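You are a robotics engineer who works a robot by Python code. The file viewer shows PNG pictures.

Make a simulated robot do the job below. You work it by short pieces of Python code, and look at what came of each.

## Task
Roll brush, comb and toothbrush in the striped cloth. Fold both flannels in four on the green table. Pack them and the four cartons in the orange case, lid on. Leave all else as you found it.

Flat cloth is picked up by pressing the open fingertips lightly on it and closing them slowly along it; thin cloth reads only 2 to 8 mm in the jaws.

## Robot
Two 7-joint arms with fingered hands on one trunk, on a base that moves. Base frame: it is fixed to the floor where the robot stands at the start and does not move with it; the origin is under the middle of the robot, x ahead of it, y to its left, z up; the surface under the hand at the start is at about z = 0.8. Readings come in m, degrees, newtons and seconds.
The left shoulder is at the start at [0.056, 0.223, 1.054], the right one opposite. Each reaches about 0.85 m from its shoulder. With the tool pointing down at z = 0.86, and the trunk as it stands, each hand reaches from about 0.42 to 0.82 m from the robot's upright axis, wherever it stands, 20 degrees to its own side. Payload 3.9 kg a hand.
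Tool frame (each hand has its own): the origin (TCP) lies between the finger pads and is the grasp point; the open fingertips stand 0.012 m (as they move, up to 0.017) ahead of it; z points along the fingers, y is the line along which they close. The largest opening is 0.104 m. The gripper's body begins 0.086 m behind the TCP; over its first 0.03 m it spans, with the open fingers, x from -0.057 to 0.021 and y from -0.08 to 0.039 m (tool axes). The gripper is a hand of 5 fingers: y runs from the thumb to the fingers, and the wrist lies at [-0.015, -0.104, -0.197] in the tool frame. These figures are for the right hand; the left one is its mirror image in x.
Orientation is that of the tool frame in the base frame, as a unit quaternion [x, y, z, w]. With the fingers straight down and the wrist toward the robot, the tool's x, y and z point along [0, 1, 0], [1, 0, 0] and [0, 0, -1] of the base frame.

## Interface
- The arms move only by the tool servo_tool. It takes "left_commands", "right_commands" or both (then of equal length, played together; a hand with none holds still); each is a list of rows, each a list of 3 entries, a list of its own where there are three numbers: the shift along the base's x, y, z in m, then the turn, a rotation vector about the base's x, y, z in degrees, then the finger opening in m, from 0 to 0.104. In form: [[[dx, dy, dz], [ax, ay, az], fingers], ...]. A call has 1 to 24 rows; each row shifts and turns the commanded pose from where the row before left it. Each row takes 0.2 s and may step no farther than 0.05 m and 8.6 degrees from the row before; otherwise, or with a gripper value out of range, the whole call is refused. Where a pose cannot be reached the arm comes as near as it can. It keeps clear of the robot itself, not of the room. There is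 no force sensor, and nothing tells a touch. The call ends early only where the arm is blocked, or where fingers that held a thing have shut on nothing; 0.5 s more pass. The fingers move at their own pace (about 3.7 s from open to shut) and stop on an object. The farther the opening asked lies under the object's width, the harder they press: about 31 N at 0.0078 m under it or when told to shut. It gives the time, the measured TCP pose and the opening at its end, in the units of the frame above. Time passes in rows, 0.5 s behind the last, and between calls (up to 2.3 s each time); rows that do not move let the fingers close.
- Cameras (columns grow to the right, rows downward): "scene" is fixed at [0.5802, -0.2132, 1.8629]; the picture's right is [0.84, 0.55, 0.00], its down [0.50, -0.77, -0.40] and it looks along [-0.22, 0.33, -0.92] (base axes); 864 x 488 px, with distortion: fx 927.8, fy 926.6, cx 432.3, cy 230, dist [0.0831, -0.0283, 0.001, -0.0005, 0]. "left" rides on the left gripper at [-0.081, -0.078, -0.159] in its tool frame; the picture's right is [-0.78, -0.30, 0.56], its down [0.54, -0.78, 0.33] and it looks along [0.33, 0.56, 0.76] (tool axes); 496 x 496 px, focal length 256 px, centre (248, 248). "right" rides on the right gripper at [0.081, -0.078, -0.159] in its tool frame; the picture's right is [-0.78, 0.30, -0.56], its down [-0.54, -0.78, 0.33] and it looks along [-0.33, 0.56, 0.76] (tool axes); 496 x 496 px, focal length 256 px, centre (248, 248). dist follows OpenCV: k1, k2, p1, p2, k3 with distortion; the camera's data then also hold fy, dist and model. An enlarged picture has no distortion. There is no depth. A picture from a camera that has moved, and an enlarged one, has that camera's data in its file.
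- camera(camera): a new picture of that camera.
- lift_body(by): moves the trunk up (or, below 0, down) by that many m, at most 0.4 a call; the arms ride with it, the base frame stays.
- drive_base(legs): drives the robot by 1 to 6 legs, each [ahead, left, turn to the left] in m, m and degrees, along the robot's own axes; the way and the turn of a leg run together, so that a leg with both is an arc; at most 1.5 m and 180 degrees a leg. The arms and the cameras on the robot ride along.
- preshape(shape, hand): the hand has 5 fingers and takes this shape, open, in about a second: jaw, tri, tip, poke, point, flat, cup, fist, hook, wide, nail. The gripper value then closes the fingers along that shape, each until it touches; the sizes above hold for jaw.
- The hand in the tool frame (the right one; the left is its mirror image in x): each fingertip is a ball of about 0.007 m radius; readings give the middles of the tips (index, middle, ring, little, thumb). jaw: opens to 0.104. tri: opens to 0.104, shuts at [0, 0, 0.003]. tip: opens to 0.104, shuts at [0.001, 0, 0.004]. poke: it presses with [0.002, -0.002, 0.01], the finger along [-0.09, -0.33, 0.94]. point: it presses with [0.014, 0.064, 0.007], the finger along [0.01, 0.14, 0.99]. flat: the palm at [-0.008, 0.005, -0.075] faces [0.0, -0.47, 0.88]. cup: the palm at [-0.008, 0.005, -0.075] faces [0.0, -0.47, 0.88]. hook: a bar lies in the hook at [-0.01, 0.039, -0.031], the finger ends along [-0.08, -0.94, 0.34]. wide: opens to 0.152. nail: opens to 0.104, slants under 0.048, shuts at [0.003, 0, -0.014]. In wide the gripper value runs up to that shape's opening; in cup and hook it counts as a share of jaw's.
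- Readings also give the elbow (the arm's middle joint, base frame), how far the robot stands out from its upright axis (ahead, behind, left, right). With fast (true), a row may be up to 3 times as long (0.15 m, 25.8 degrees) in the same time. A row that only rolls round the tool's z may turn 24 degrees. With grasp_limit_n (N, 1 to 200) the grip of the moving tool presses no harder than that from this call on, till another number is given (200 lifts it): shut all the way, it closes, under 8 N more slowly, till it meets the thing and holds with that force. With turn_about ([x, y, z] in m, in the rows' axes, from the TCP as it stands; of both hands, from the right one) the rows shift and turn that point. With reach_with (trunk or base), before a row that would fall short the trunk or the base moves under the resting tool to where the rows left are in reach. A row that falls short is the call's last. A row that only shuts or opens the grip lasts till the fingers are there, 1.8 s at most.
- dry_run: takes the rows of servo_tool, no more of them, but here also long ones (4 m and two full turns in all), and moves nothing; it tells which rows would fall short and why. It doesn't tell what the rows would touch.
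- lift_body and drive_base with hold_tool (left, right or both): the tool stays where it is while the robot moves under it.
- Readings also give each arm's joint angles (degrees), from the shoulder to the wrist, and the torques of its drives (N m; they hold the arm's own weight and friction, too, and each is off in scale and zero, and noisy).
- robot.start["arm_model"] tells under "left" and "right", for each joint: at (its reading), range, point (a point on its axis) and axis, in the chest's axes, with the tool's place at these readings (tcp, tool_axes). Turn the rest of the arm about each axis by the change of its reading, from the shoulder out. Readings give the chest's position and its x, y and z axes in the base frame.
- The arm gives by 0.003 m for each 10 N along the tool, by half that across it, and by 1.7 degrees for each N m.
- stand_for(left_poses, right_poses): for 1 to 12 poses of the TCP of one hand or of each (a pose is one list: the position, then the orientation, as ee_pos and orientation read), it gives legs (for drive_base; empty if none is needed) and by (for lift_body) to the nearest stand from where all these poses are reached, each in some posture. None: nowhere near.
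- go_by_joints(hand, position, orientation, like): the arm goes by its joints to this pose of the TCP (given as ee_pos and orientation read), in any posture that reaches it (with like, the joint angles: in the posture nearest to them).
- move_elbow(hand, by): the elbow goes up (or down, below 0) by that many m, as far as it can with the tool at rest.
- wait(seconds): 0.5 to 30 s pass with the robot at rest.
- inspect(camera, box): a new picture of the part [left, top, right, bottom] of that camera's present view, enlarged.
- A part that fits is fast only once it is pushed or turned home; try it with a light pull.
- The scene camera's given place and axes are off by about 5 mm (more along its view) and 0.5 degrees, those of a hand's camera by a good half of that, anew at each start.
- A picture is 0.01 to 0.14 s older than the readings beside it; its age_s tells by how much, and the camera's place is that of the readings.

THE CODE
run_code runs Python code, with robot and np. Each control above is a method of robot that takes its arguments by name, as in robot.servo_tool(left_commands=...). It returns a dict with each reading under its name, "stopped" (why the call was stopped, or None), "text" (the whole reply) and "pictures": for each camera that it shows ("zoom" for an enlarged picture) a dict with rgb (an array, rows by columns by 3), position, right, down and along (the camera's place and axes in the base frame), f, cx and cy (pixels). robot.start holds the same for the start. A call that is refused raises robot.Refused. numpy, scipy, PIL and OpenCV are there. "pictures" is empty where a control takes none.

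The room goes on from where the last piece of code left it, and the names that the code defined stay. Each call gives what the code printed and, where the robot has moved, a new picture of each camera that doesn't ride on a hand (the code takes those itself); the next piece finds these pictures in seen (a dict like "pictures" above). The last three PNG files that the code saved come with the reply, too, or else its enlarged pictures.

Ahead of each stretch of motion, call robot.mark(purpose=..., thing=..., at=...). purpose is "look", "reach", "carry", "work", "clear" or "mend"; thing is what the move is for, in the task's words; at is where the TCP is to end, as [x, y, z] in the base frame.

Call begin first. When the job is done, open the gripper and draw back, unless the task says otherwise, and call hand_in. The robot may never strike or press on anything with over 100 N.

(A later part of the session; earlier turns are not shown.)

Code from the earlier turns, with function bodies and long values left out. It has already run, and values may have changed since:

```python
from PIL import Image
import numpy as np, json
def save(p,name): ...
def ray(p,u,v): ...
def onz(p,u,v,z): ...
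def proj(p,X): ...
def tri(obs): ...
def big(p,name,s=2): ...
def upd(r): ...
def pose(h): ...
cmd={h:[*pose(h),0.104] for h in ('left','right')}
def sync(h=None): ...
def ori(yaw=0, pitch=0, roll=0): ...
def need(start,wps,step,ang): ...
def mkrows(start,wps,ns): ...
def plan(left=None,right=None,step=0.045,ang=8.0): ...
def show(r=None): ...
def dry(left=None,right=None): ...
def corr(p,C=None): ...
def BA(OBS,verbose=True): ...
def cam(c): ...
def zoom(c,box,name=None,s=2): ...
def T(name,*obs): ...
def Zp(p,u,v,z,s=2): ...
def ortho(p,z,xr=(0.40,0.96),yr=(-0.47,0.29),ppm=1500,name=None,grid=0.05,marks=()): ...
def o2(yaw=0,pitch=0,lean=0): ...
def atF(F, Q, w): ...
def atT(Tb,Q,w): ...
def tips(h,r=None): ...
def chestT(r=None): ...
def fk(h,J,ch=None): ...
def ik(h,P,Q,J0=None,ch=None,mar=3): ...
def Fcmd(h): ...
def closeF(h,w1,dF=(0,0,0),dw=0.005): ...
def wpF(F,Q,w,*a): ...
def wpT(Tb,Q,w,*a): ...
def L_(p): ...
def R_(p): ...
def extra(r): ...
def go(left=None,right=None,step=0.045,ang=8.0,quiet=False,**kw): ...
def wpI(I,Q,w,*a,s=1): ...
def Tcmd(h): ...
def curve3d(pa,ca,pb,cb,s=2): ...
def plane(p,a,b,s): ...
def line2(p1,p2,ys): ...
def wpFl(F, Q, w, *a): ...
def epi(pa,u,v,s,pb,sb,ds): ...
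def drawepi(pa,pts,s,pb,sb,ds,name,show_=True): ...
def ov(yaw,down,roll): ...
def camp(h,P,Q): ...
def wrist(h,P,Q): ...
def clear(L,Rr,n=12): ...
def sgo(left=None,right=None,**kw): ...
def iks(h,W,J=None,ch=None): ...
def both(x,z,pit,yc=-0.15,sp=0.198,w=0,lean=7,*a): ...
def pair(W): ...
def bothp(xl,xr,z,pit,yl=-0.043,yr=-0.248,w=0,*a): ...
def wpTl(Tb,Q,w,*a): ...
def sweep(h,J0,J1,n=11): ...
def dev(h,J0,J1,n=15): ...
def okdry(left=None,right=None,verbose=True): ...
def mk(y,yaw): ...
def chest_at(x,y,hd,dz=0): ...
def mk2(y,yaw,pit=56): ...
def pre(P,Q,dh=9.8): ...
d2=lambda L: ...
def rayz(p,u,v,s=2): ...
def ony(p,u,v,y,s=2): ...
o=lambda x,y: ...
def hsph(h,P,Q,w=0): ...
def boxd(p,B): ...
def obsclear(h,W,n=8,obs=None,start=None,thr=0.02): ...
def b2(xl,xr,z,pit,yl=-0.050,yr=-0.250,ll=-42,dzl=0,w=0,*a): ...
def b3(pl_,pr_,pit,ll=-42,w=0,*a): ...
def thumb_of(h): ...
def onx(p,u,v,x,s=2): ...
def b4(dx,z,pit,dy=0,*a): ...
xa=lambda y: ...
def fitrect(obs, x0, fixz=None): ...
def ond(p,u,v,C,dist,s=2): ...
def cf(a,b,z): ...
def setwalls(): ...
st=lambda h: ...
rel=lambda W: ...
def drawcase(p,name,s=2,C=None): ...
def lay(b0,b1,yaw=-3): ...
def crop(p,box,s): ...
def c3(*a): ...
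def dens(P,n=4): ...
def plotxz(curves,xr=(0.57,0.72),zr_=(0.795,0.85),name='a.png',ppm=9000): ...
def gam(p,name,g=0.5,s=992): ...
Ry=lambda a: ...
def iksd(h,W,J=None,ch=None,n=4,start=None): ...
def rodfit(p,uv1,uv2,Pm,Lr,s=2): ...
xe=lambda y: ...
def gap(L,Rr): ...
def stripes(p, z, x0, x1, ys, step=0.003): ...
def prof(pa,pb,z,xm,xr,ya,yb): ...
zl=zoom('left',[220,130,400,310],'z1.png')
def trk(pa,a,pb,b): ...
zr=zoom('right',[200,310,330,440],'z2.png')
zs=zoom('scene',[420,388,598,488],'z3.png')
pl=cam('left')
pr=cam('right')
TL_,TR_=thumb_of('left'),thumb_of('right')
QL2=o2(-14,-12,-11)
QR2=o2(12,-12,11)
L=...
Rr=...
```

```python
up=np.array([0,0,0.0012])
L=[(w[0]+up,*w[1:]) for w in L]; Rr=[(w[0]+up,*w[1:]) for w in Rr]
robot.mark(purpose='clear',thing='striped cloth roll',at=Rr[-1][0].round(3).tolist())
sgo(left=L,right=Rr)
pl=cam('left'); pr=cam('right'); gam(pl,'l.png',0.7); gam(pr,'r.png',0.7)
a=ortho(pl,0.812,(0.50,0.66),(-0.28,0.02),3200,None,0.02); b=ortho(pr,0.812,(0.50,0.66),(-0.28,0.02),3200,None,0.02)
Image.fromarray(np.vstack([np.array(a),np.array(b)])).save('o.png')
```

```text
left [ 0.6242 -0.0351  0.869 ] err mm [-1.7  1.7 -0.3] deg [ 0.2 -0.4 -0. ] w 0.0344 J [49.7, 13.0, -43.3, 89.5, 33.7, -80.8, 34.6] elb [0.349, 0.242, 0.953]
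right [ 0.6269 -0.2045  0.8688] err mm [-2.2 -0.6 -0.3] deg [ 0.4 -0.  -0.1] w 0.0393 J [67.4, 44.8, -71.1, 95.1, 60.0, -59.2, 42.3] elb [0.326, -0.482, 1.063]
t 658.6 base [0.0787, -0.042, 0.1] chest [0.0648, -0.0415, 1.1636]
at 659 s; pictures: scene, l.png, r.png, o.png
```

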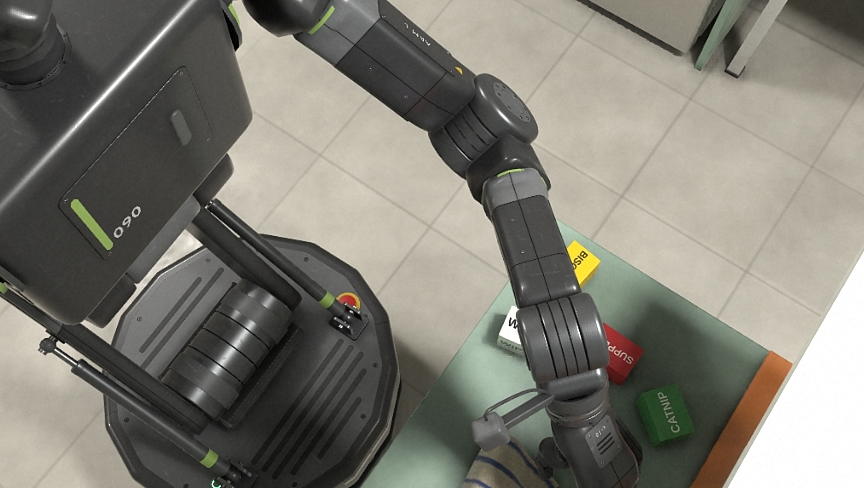

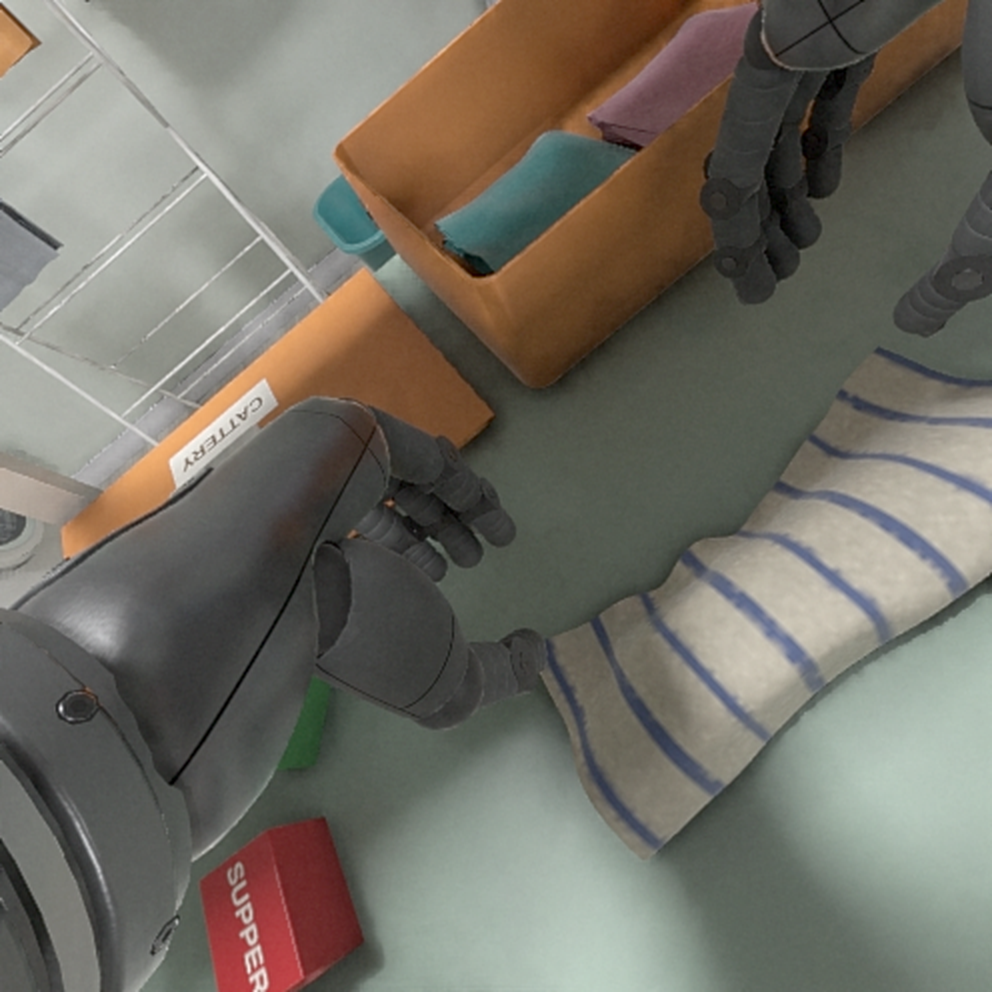

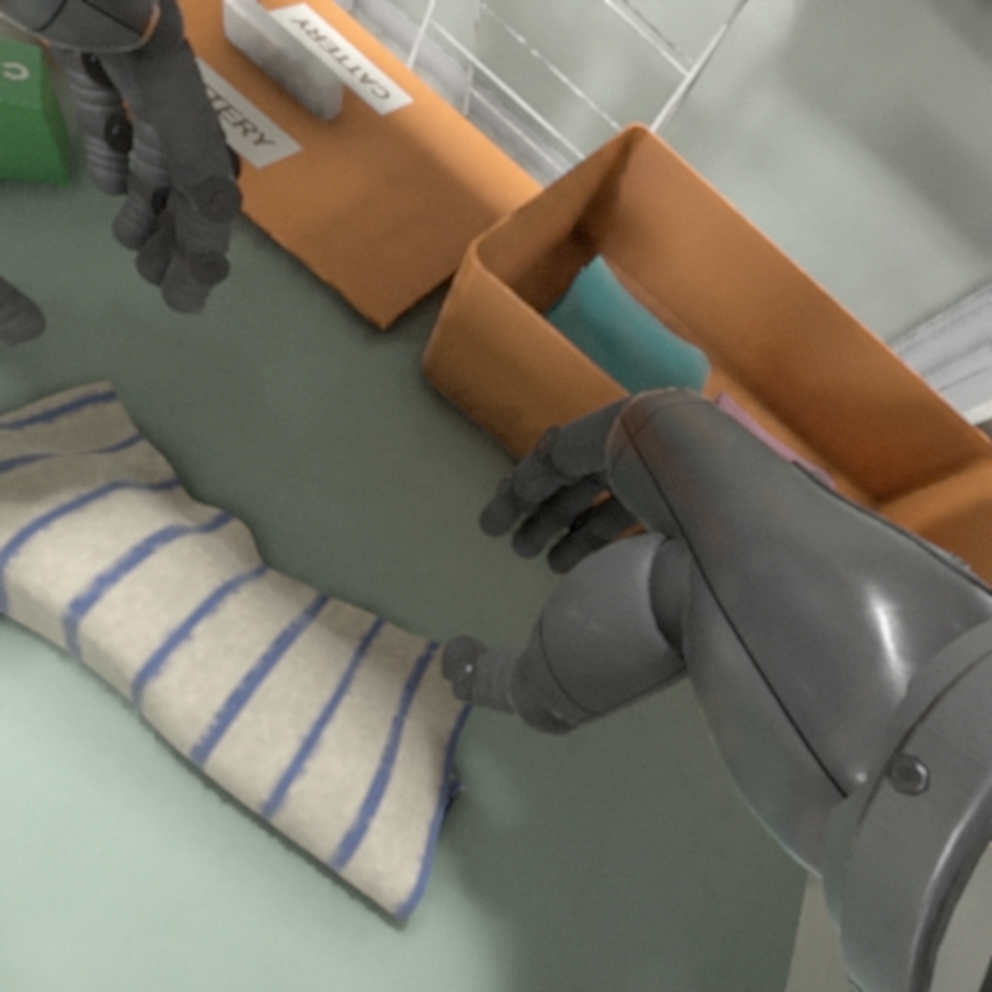

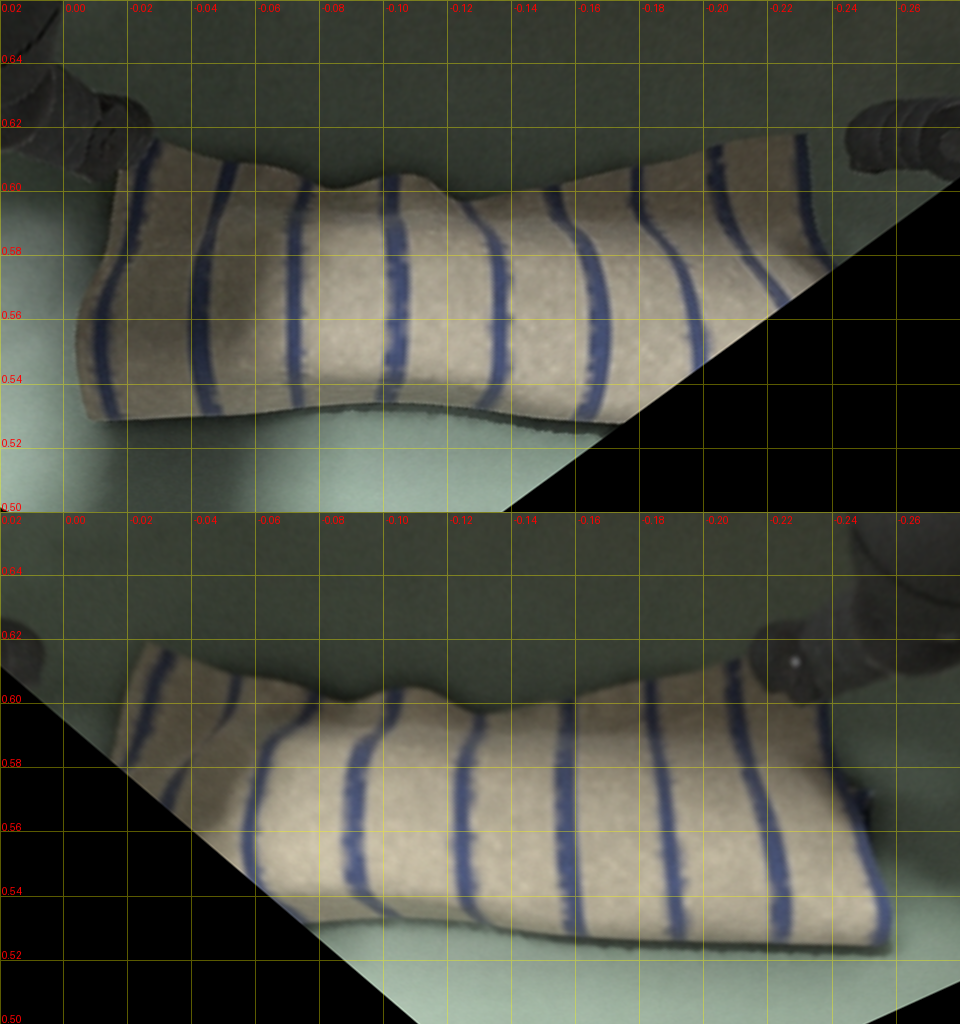

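```python
prof(pl,pr,0.812,0.56,(0.528,0.606),[-0.043,-0.072,-0.104,-0.136,-0.167,-0.197],[-0.028,-0.058,-0.091,-0.125,-0.158,-0.19])
zr=zoom('right',[160,320,300,460],'z2.png'); gam(zr,'z2.png',0.55)
zl=zoom('left',[240,300,380,440],'z1.png'); gam(zl,'z1.png',0.55)
zs=zoom('scene',[440,410,578,488],'z3.png'); gam(zs,'z3.png',0.7) if False else None
```

```text
Traceback (most recent call last):
  File "code363", line 1, in <module>
    prof(pl,pr,0.812,0.56,(0.528,0.606),[-0.043,-0.072,-0.104,-0.136,-0.167,-0.197],[-0.028,-0.058,-0.091,-0.125,-0.158,-0.19])
    ~~~~^^^^^^^^^^^^^^^^^^^^^^^^^^^^^^^^^^^^^^^^^^^^^^^^^^^^^^^^^^^^^^^^^^^^^^^^^^^^^^^^^^^^^^^^^^^^^^^^^^^^^^^^^^^^^^^^^^^^^^^
  File "code354", line 19, in prof
    B=[np.vstack([a[::-1],b[1:]]) for a,b in zip(stripes(pb,z,xm,xr[0],yb),stripes(pb,z,xm,xr[1],yb))]
       ~~~~~~~~~^^^^^^^^^^^^^^^^^
ValueError: all the input array dimensions except for the concatenation axis must match exactly, but along dimension 1, the array at index 0 has size 0 and the array at index 1 has size 2
at 659 s; pictures: none, as the robot has not moved
```

```python
prof(pl,pr,0.812,0.56,(0.528,0.606),[-0.072,-0.104,-0.136,-0.167,-0.197],[-0.058,-0.091,-0.125,-0.158,-0.19])
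zr=zoom('right',[160,320,300,460],'z2.png'); gam(zr,'z2.png',0.55)
zl=zoom('left',[240,300,380,440],'z1.png'); gam(zl,'z1.png',0.55)
zs=zoom('scene',[440,410,578,488],'z3.png')
```

```text
y -0.072: (0.533,0.813) (0.539,0.825) (0.545,0.835) (0.551,0.838) (0.556,0.839) (0.561,0.838) (0.567,0.836) (0.572,0.834) (0.578,0.831) (0.584,0.828) (0.587,0.831) (0.588,0.837)
y -0.100: (0.536,0.816) (0.542,0.832) (0.548,0.835) (0.553,0.838) (0.559,0.838) (0.564,0.838) (0.569,0.838) (0.575,0.837) (0.581,0.833) (0.588,0.825) (0.596,0.811) (0.603,0.809)
y -0.129: (0.535,0.820) (0.540,0.829) (0.545,0.833) (0.551,0.834) (0.556,0.834) (0.561,0.835) (0.567,0.835) (0.572,0.834) (0.578,0.832) (0.585,0.825) (0.598,0.803)
y -0.158: (0.531,0.819) (0.537,0.825) (0.542,0.829) (0.548,0.831) (0.553,0.832) (0.559,0.833) (0.564,0.832) (0.570,0.831) (0.576,0.828) (0.582,0.823) (0.590,0.810) (0.598,0.803) (0.603,0.801)
y -0.186: (0.545,0.827) (0.551,0.829) (0.556,0.829) (0.562,0.828) (0.568,0.826) (0.574,0.824) (0.580,0.820) (0.587,0.812) (0.595,0.804) (0.601,0.802) (0.607,0.802)
at 659 s; pictures: z2.png, z1.png, z3.png
```

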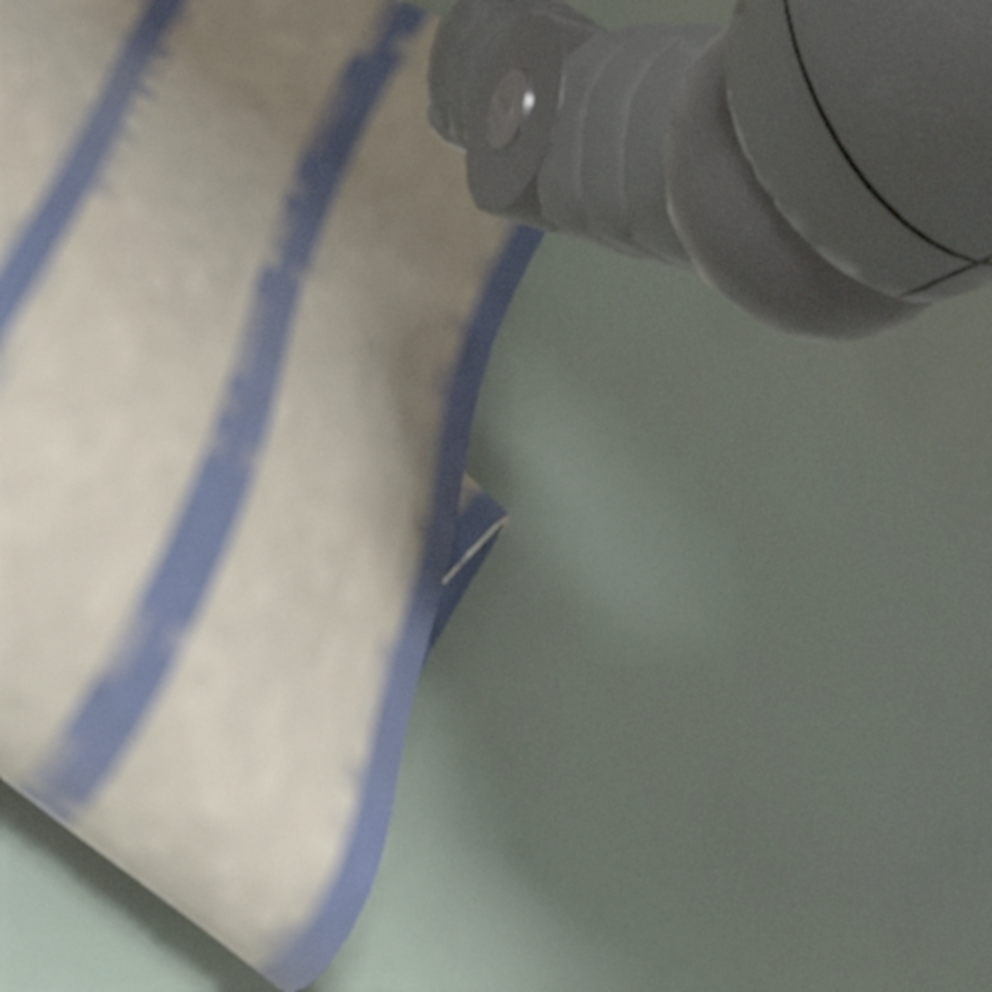

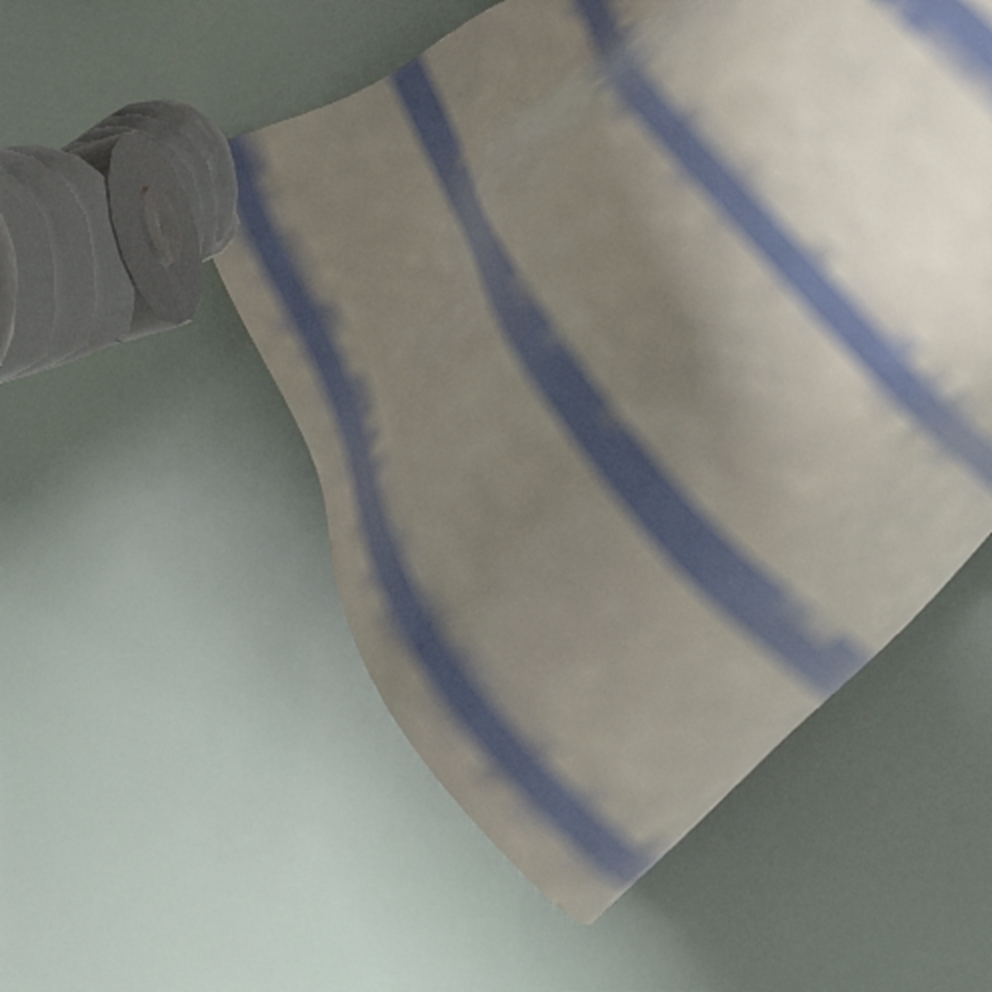

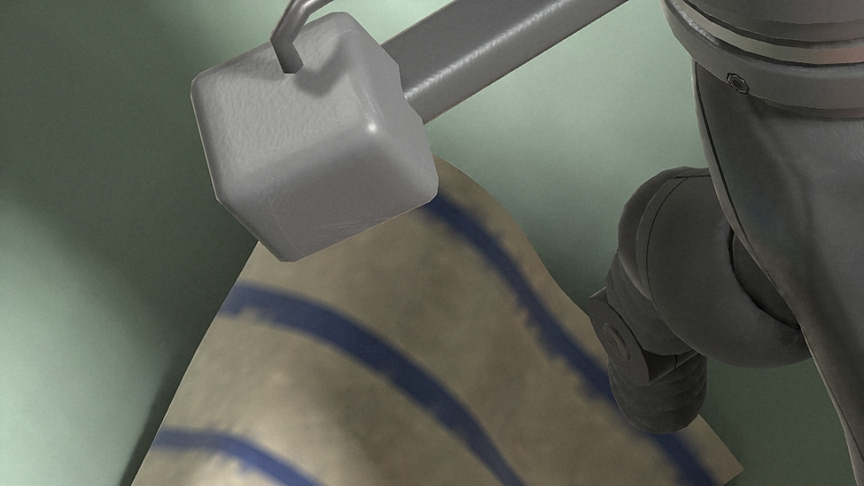

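```python
Qg=o2(-2,0,5)
L=[(np.array([0.60,0.0,0.905]),o2(-22,10,-10),0.034),(np.array([0.555,0.045,0.925]),o2(-35,28,-6),0.034),(np.array([0.535,0.06,0.92]),o2(-42,38,-4),0.034),(np.array([0.535,0.06,0.92]),o2(-42,38,-4),0.034)]
Rr=[(np.array([0.605,-0.18,0.88]),o2(8,-2,9),0.06,0.03,4),(np.array([0.568,-0.125,0.878]),o2(0,0,6),0.08,0.03,4),(np.array([0.562,-0.112,0.858]),Qg,0.082,0.02,2),(np.array([0.562,-0.112,0.8205]),Qg,0.082,0.012)]
assert gap(L,Rr)>0.014
obsclear('left',L,thr=0.04); obsclear('right',Rr,thr=0.03); iks('left',L[:3])
robot.mark(purpose='reach',thing='striped cloth roll',at=[0.562,-0.112,0.8205])
sgo(left=L,right=Rr,step=0.03)
pl=cam('left'); pr=cam('right'); gam(pr,'r.png',0.7); gam(pl,'l.png',0.7)
```

```text
least gap (np.float64(0.06), 'cam', 'cam', 0.09) largest TCP distance 0.201
left {}
right {'table': (0.0091, 't_m', np.float64(4.0))}
left [0.6   0.    0.905] [ 43.  24. -40. 107.  34. -74.  30.] 0.0 0.0 elb [0.31 0.3  0.94] wr [0.49 0.1  1.08]
left [0.555 0.045 0.925] [ 29.  41. -34. 122.  41. -49.  18.] 0.0 0.0 elb [0.23 0.39 0.94] wr [0.43 0.18 1.05]
left [0.535 0.06  0.92 ] [ 22.  51. -35. 123.  48. -26.   9.] 0.0 0.0 elb [0.19 0.43 0.97] wr [0.4  0.22 1.01]
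left [0.5332 0.0612 0.9199] err mm [-1.8  1.2 -0.1] deg [ 0.3 -0.2 -0.2] w 0.0344 J [21.2, 50.7, -34.3, 123.3, 48.2, -26.8, 8.0] elb [0.189, 0.428, 0.962]
right [ 0.5601 -0.1123  0.8203] err mm [-1.9 -0.3 -0.2] deg [ 0.1 -0.2  0.2] w 0.0813 J [61.7, 32.9, -79.7, 108.9, 28.1, -77.9, 79.9] elb [0.348, -0.426, 1.018]
t 662.6 base [0.0787, -0.042, 0.1] chest [0.0639, -0.0399, 1.1632]
at 663 s; pictures: scene, r.png, l.png
```

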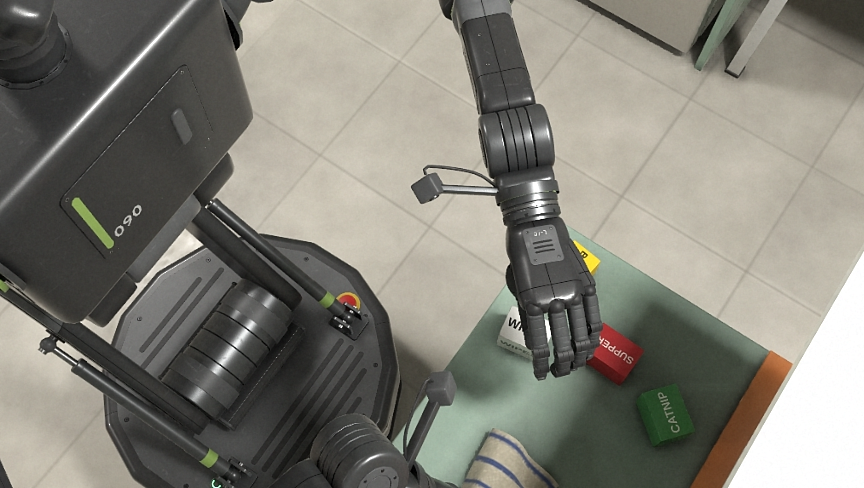

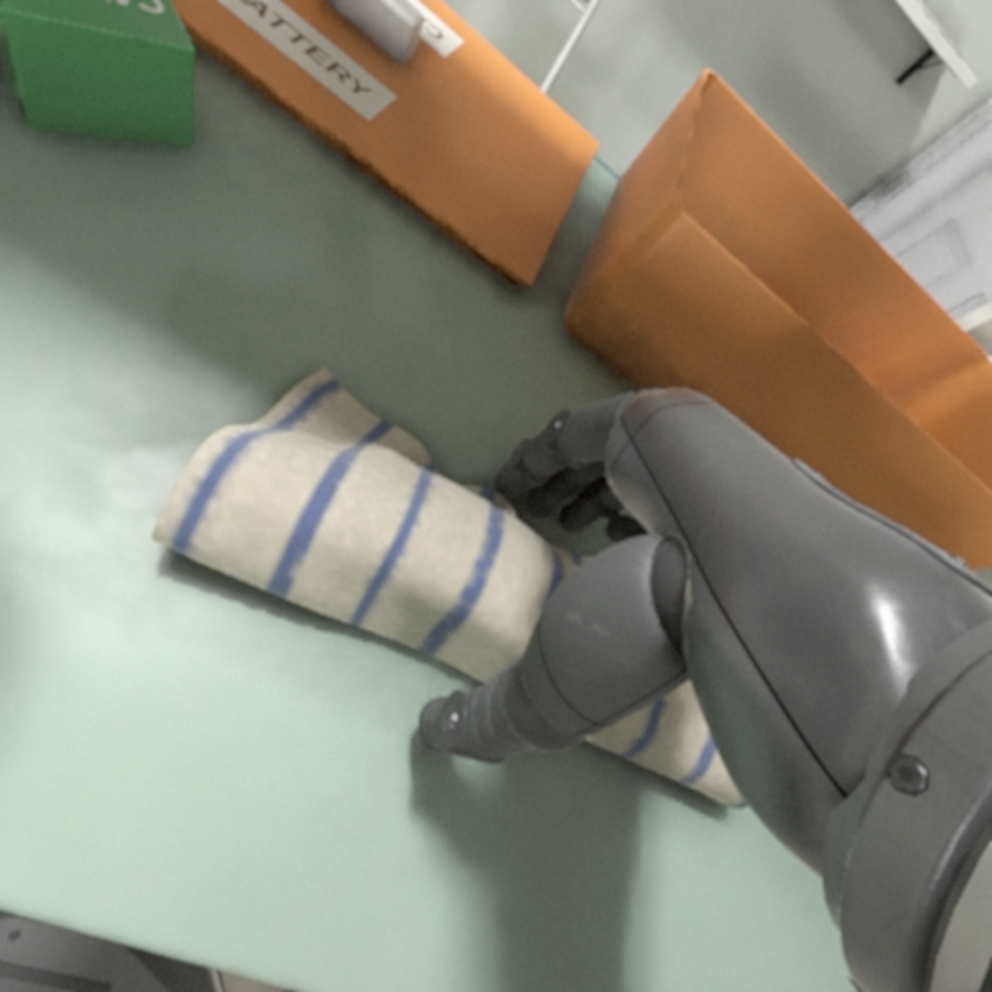

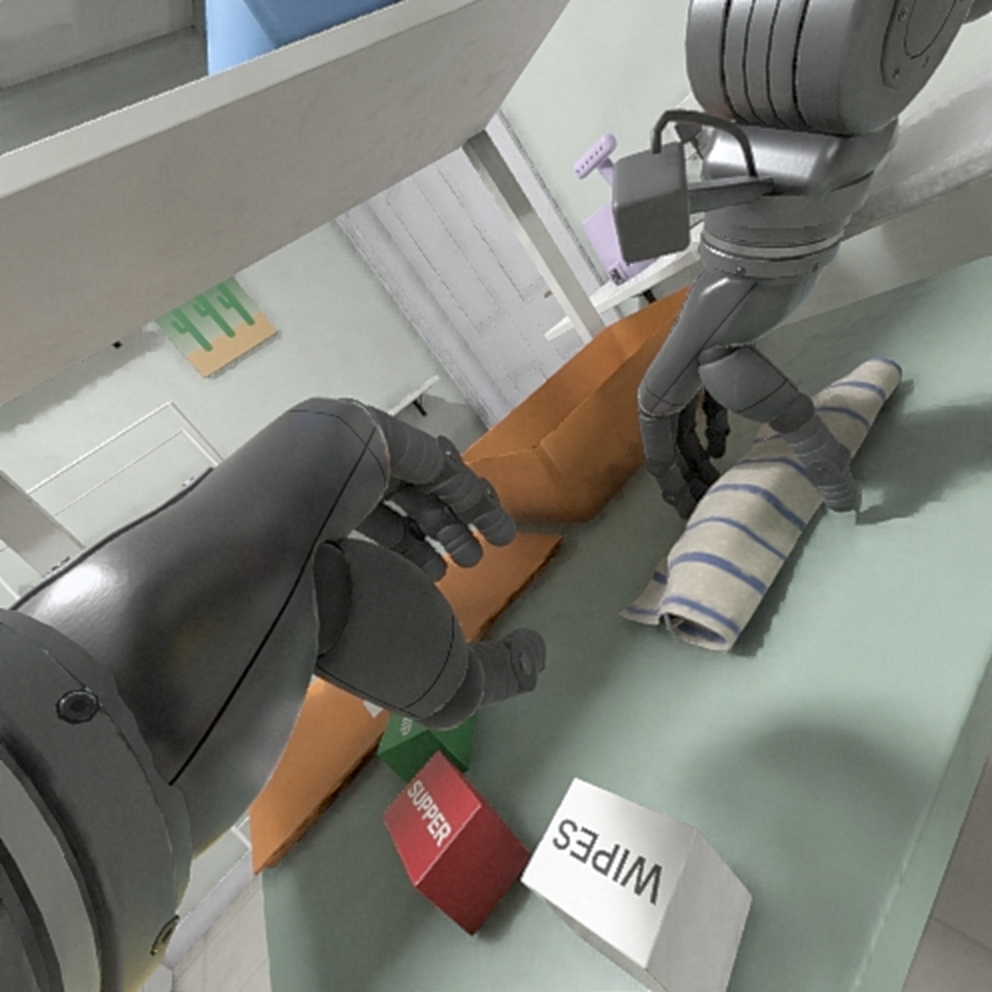

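```python
zl=zoom('left',[300,265,385,350],'z1.png'); gam(zl,'z1.png',0.6)
```

```text
at 663 s; pictures: z1.png
```

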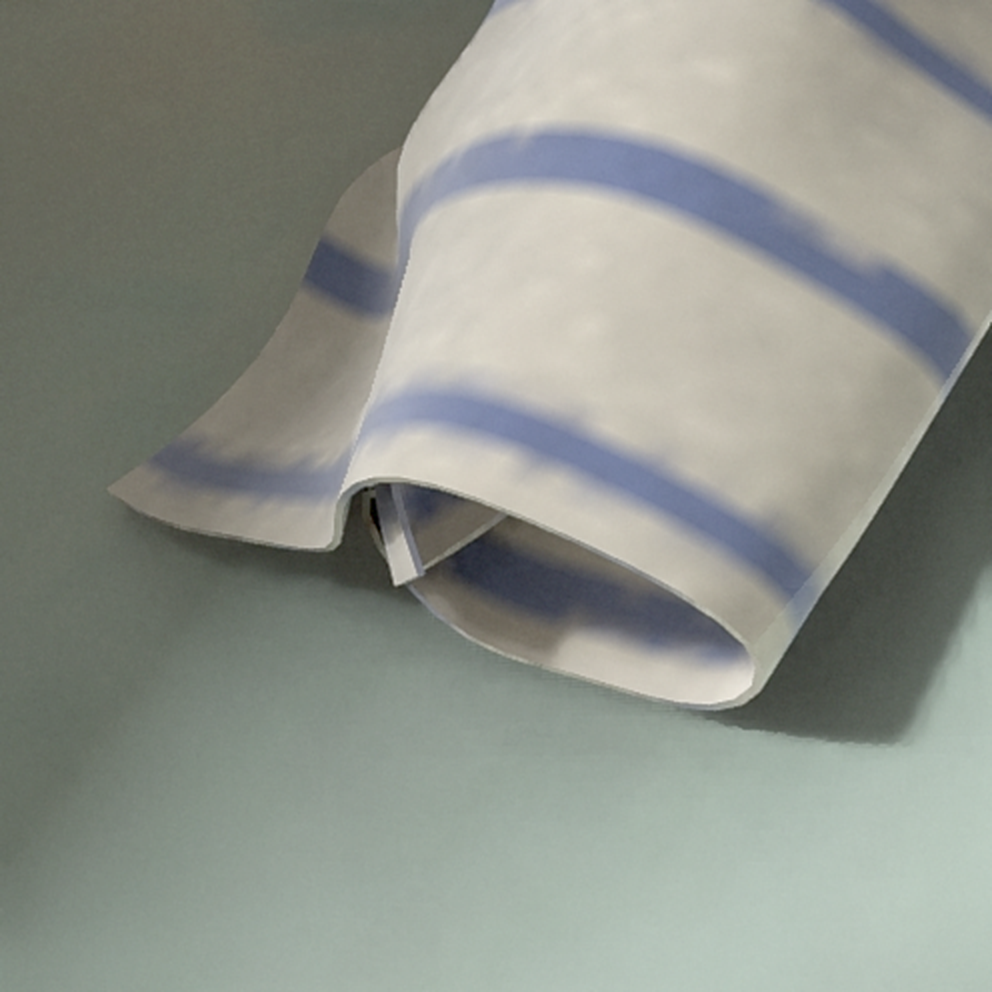

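```python
P=np.array([0.562,-0.112,0.8195])
robot.mark(purpose='reach',thing='striped cloth roll',at=P.tolist())
go(right=[(P,Qg,0.06,0.02,4),(P,Qg,0.04,0.02,4),(P,Qg,0.0,0.02,1),(P,Qg,0.0,0.02,3)],grasp_limit_n=20)
print(tips('right'))
pl=cam('left'); pr=cam('right'); gam(pr,'r.png',0.7)
zl=zoom('left',[295,170,465,340],'z1.png'); gam(zl,'z1.png',0.6)
```

```text
left [0.5329 0.0612 0.9201] err mm [-2.1  1.2  0.1] deg [ 0.2 -0.2 -0.3] w 0.0344 J [21.2, 50.6, -34.3, 123.2, 48.1, -26.8, 8.0] elb [0.189, 0.428, 0.962]
right [ 0.5605 -0.1124  0.8213] err mm [-1.5 -0.4  1.8] deg [ 0.2 -0.3  0.3] w 0.0251 J [61.7, 33.0, -79.6, 108.9, 28.0, -77.9, 79.8] elb [0.348, -0.427, 1.018]
t 666.9 base [0.0787, -0.042, 0.1] chest [0.0634, -0.0397, 1.1632]
[[ 0.5823 -0.1067  0.8178]
 [ 0.5798 -0.1237  0.8165]
 [ 0.578  -0.1416  0.818 ]
 [ 0.5753 -0.1553  0.8299]
 [ 0.5395 -0.1086  0.8182]]
at 668 s; pictures: scene, r.png, z1.png
```

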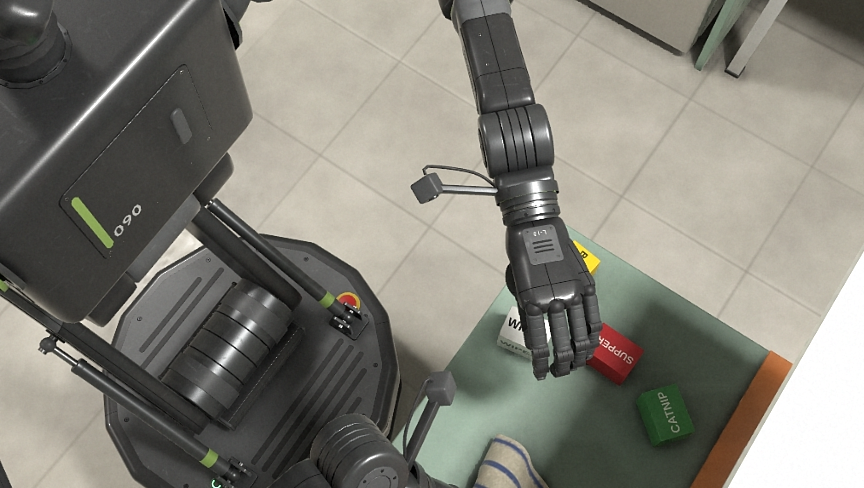

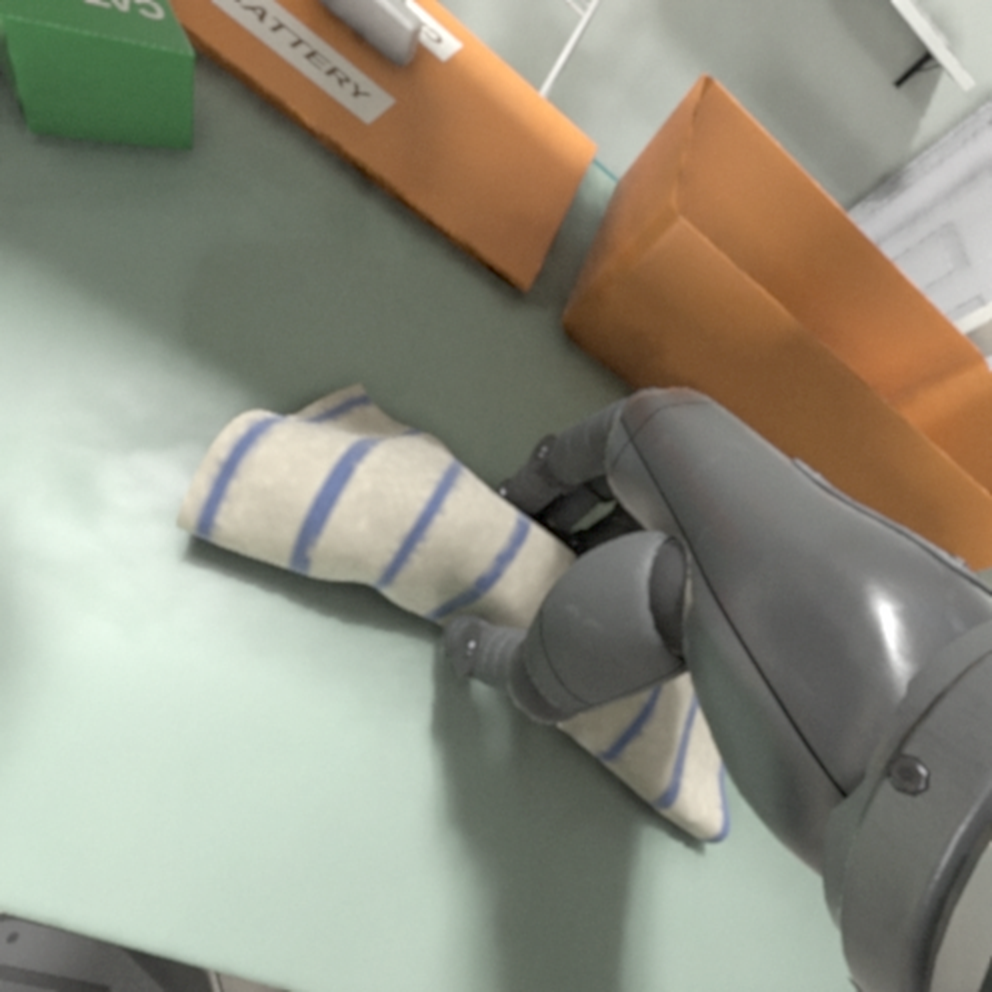

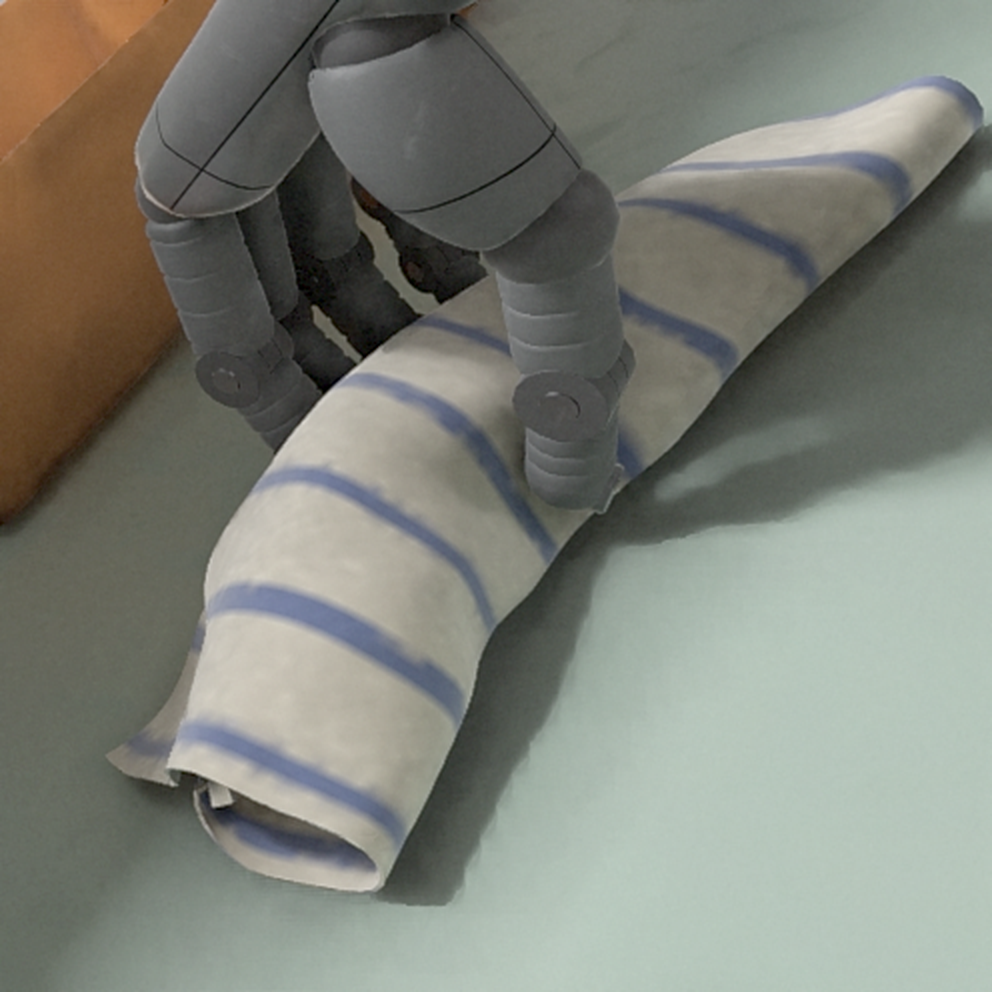

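```python
robot.mark(purpose='carry',thing='striped cloth roll',at=[0.562,-0.112,0.842])
go(right=[(P+[0,0,0.008],Qg,0.0,0.003),(P+[0,0,0.023],Qg,0.0,0.005)],grasp_limit_n=20)
print(tips('right'))
pl=cam('left'); pr=cam('right'); gam(pr,'r.png',0.7)
zl=zoom('left',[285,160,465,340],'z1.png'); gam(zl,'z1.png',0.6)
```

```text
left [0.5334 0.0611 0.92  ] err mm [-1.6  1.1  0. ] deg [ 0.3 -0.2 -0.2] w 0.0344 J [21.2, 50.6, -34.3, 123.3, 48.1, -26.8, 8.0] elb [0.189, 0.428, 0.962]
right [ 0.5606 -0.1128  0.8425] err mm [-1.4 -0.8  0. ] deg [ 0.1 -0.2  0.3] w 0.0205 J [63.4, 33.2, -78.0, 110.6, 30.4, -80.4, 79.0] elb [0.351, -0.428, 1.026]
t 669.3 base [0.0787, -0.042, 0.1] chest [0.064, -0.0398, 1.1632]
[[ 0.5824 -0.1071  0.8389]
 [ 0.5767 -0.1244  0.8377]
 [ 0.5742 -0.1396  0.8391]
 [ 0.5724 -0.1563  0.8506]
 [ 0.5396 -0.109   0.8394]]
at 671 s; pictures: scene, r.png, z1.png
```

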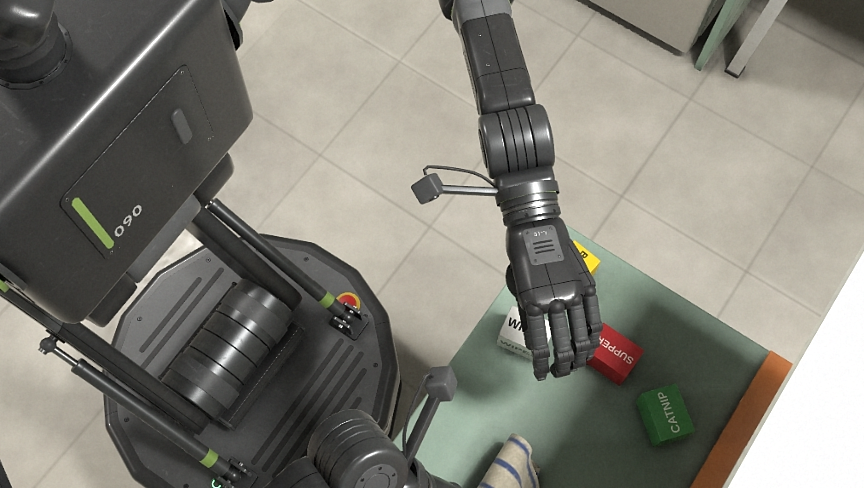

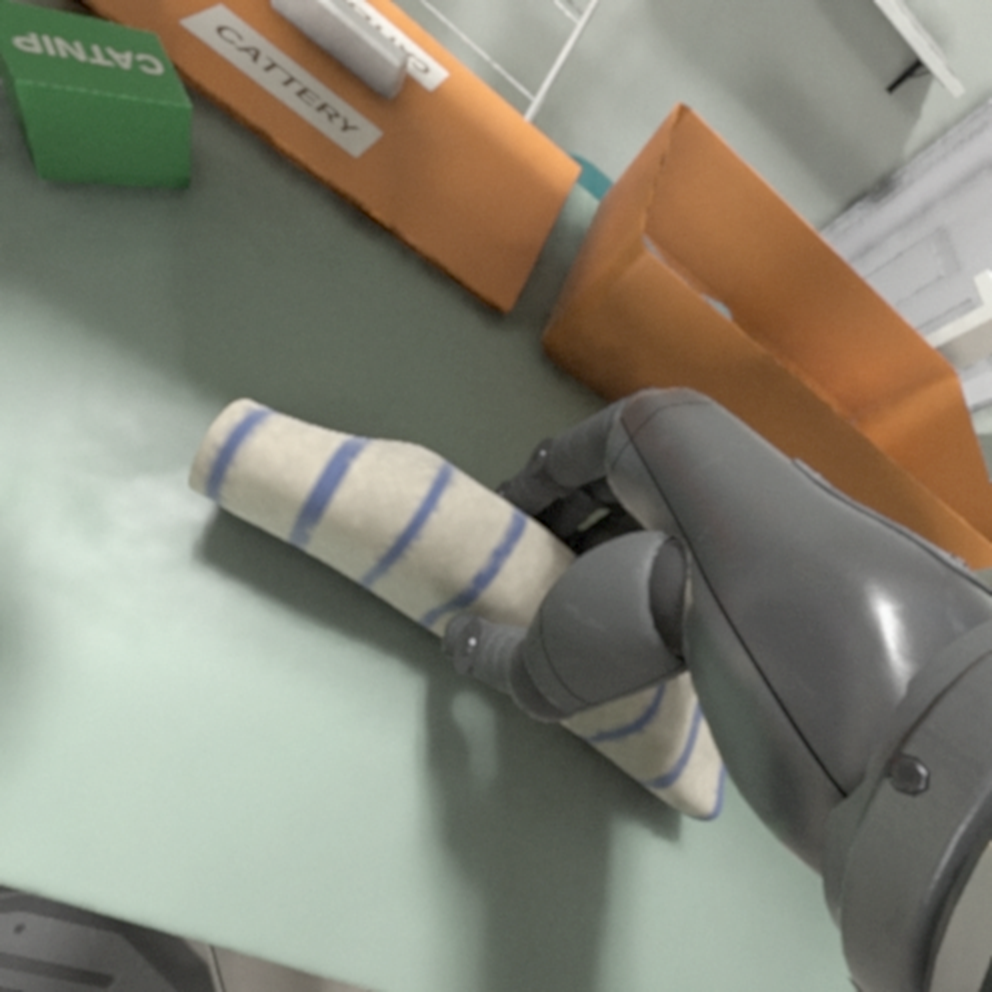

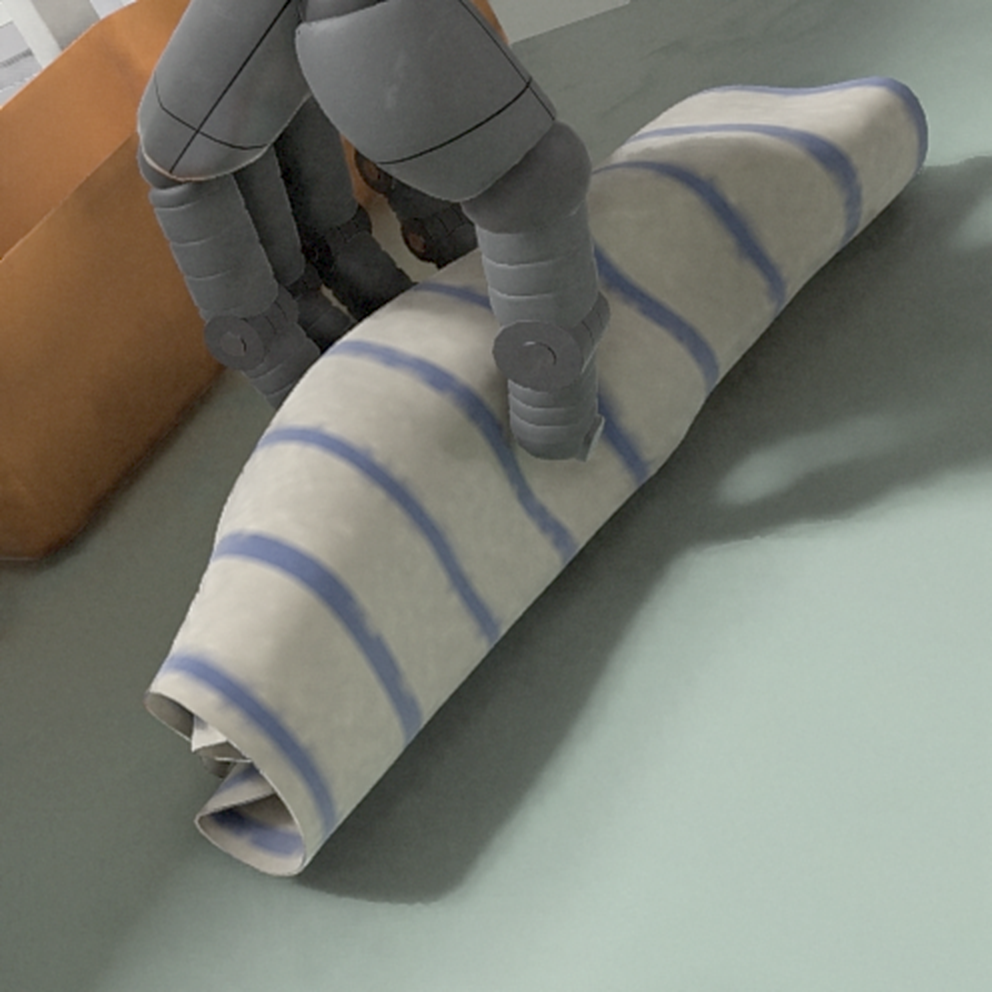

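```python
robot.mark(purpose='carry',thing='striped cloth roll',at=[0.562,-0.112,0.868])
go(right=[(P+[0,0,0.048],Qg,0.0,0.006)],grasp_limit_n=20)
print(tips('right'))
pl=cam('left'); pr=cam('right'); gam(pr,'r.png',0.7)
zl=zoom('left',[275,150,455,330],'z1.png'); gam(zl,'z1.png',0.6)
```

```text
left [0.5334 0.0611 0.92  ] err mm [-1.6  1.1  0. ] deg [ 0.4 -0.2 -0.3] w 0.0344 J [21.2, 50.6, -34.3, 123.3, 48.1, -26.8, 8.0] elb [0.189, 0.428, 0.962]
right [ 0.56   -0.1126  0.8678] err mm [-2.  -0.6  0.3] deg [ 0.1 -0.2  0.3] w 0.0194 J [66.2, 33.4, -77.0, 112.4, 33.6, -82.9, 78.8] elb [0.358, -0.429, 1.039]
t 673.1 base [0.0787, -0.042, 0.1] chest [0.064, -0.0398, 1.163]
[[ 0.5807 -0.1063  0.8636]
 [ 0.5761 -0.1242  0.863 ]
 [ 0.5736 -0.1394  0.8644]
 [ 0.5718 -0.1561  0.8759]
 [ 0.539  -0.1088  0.8647]]
at 673 s; pictures: scene, r.png, z1.png
```

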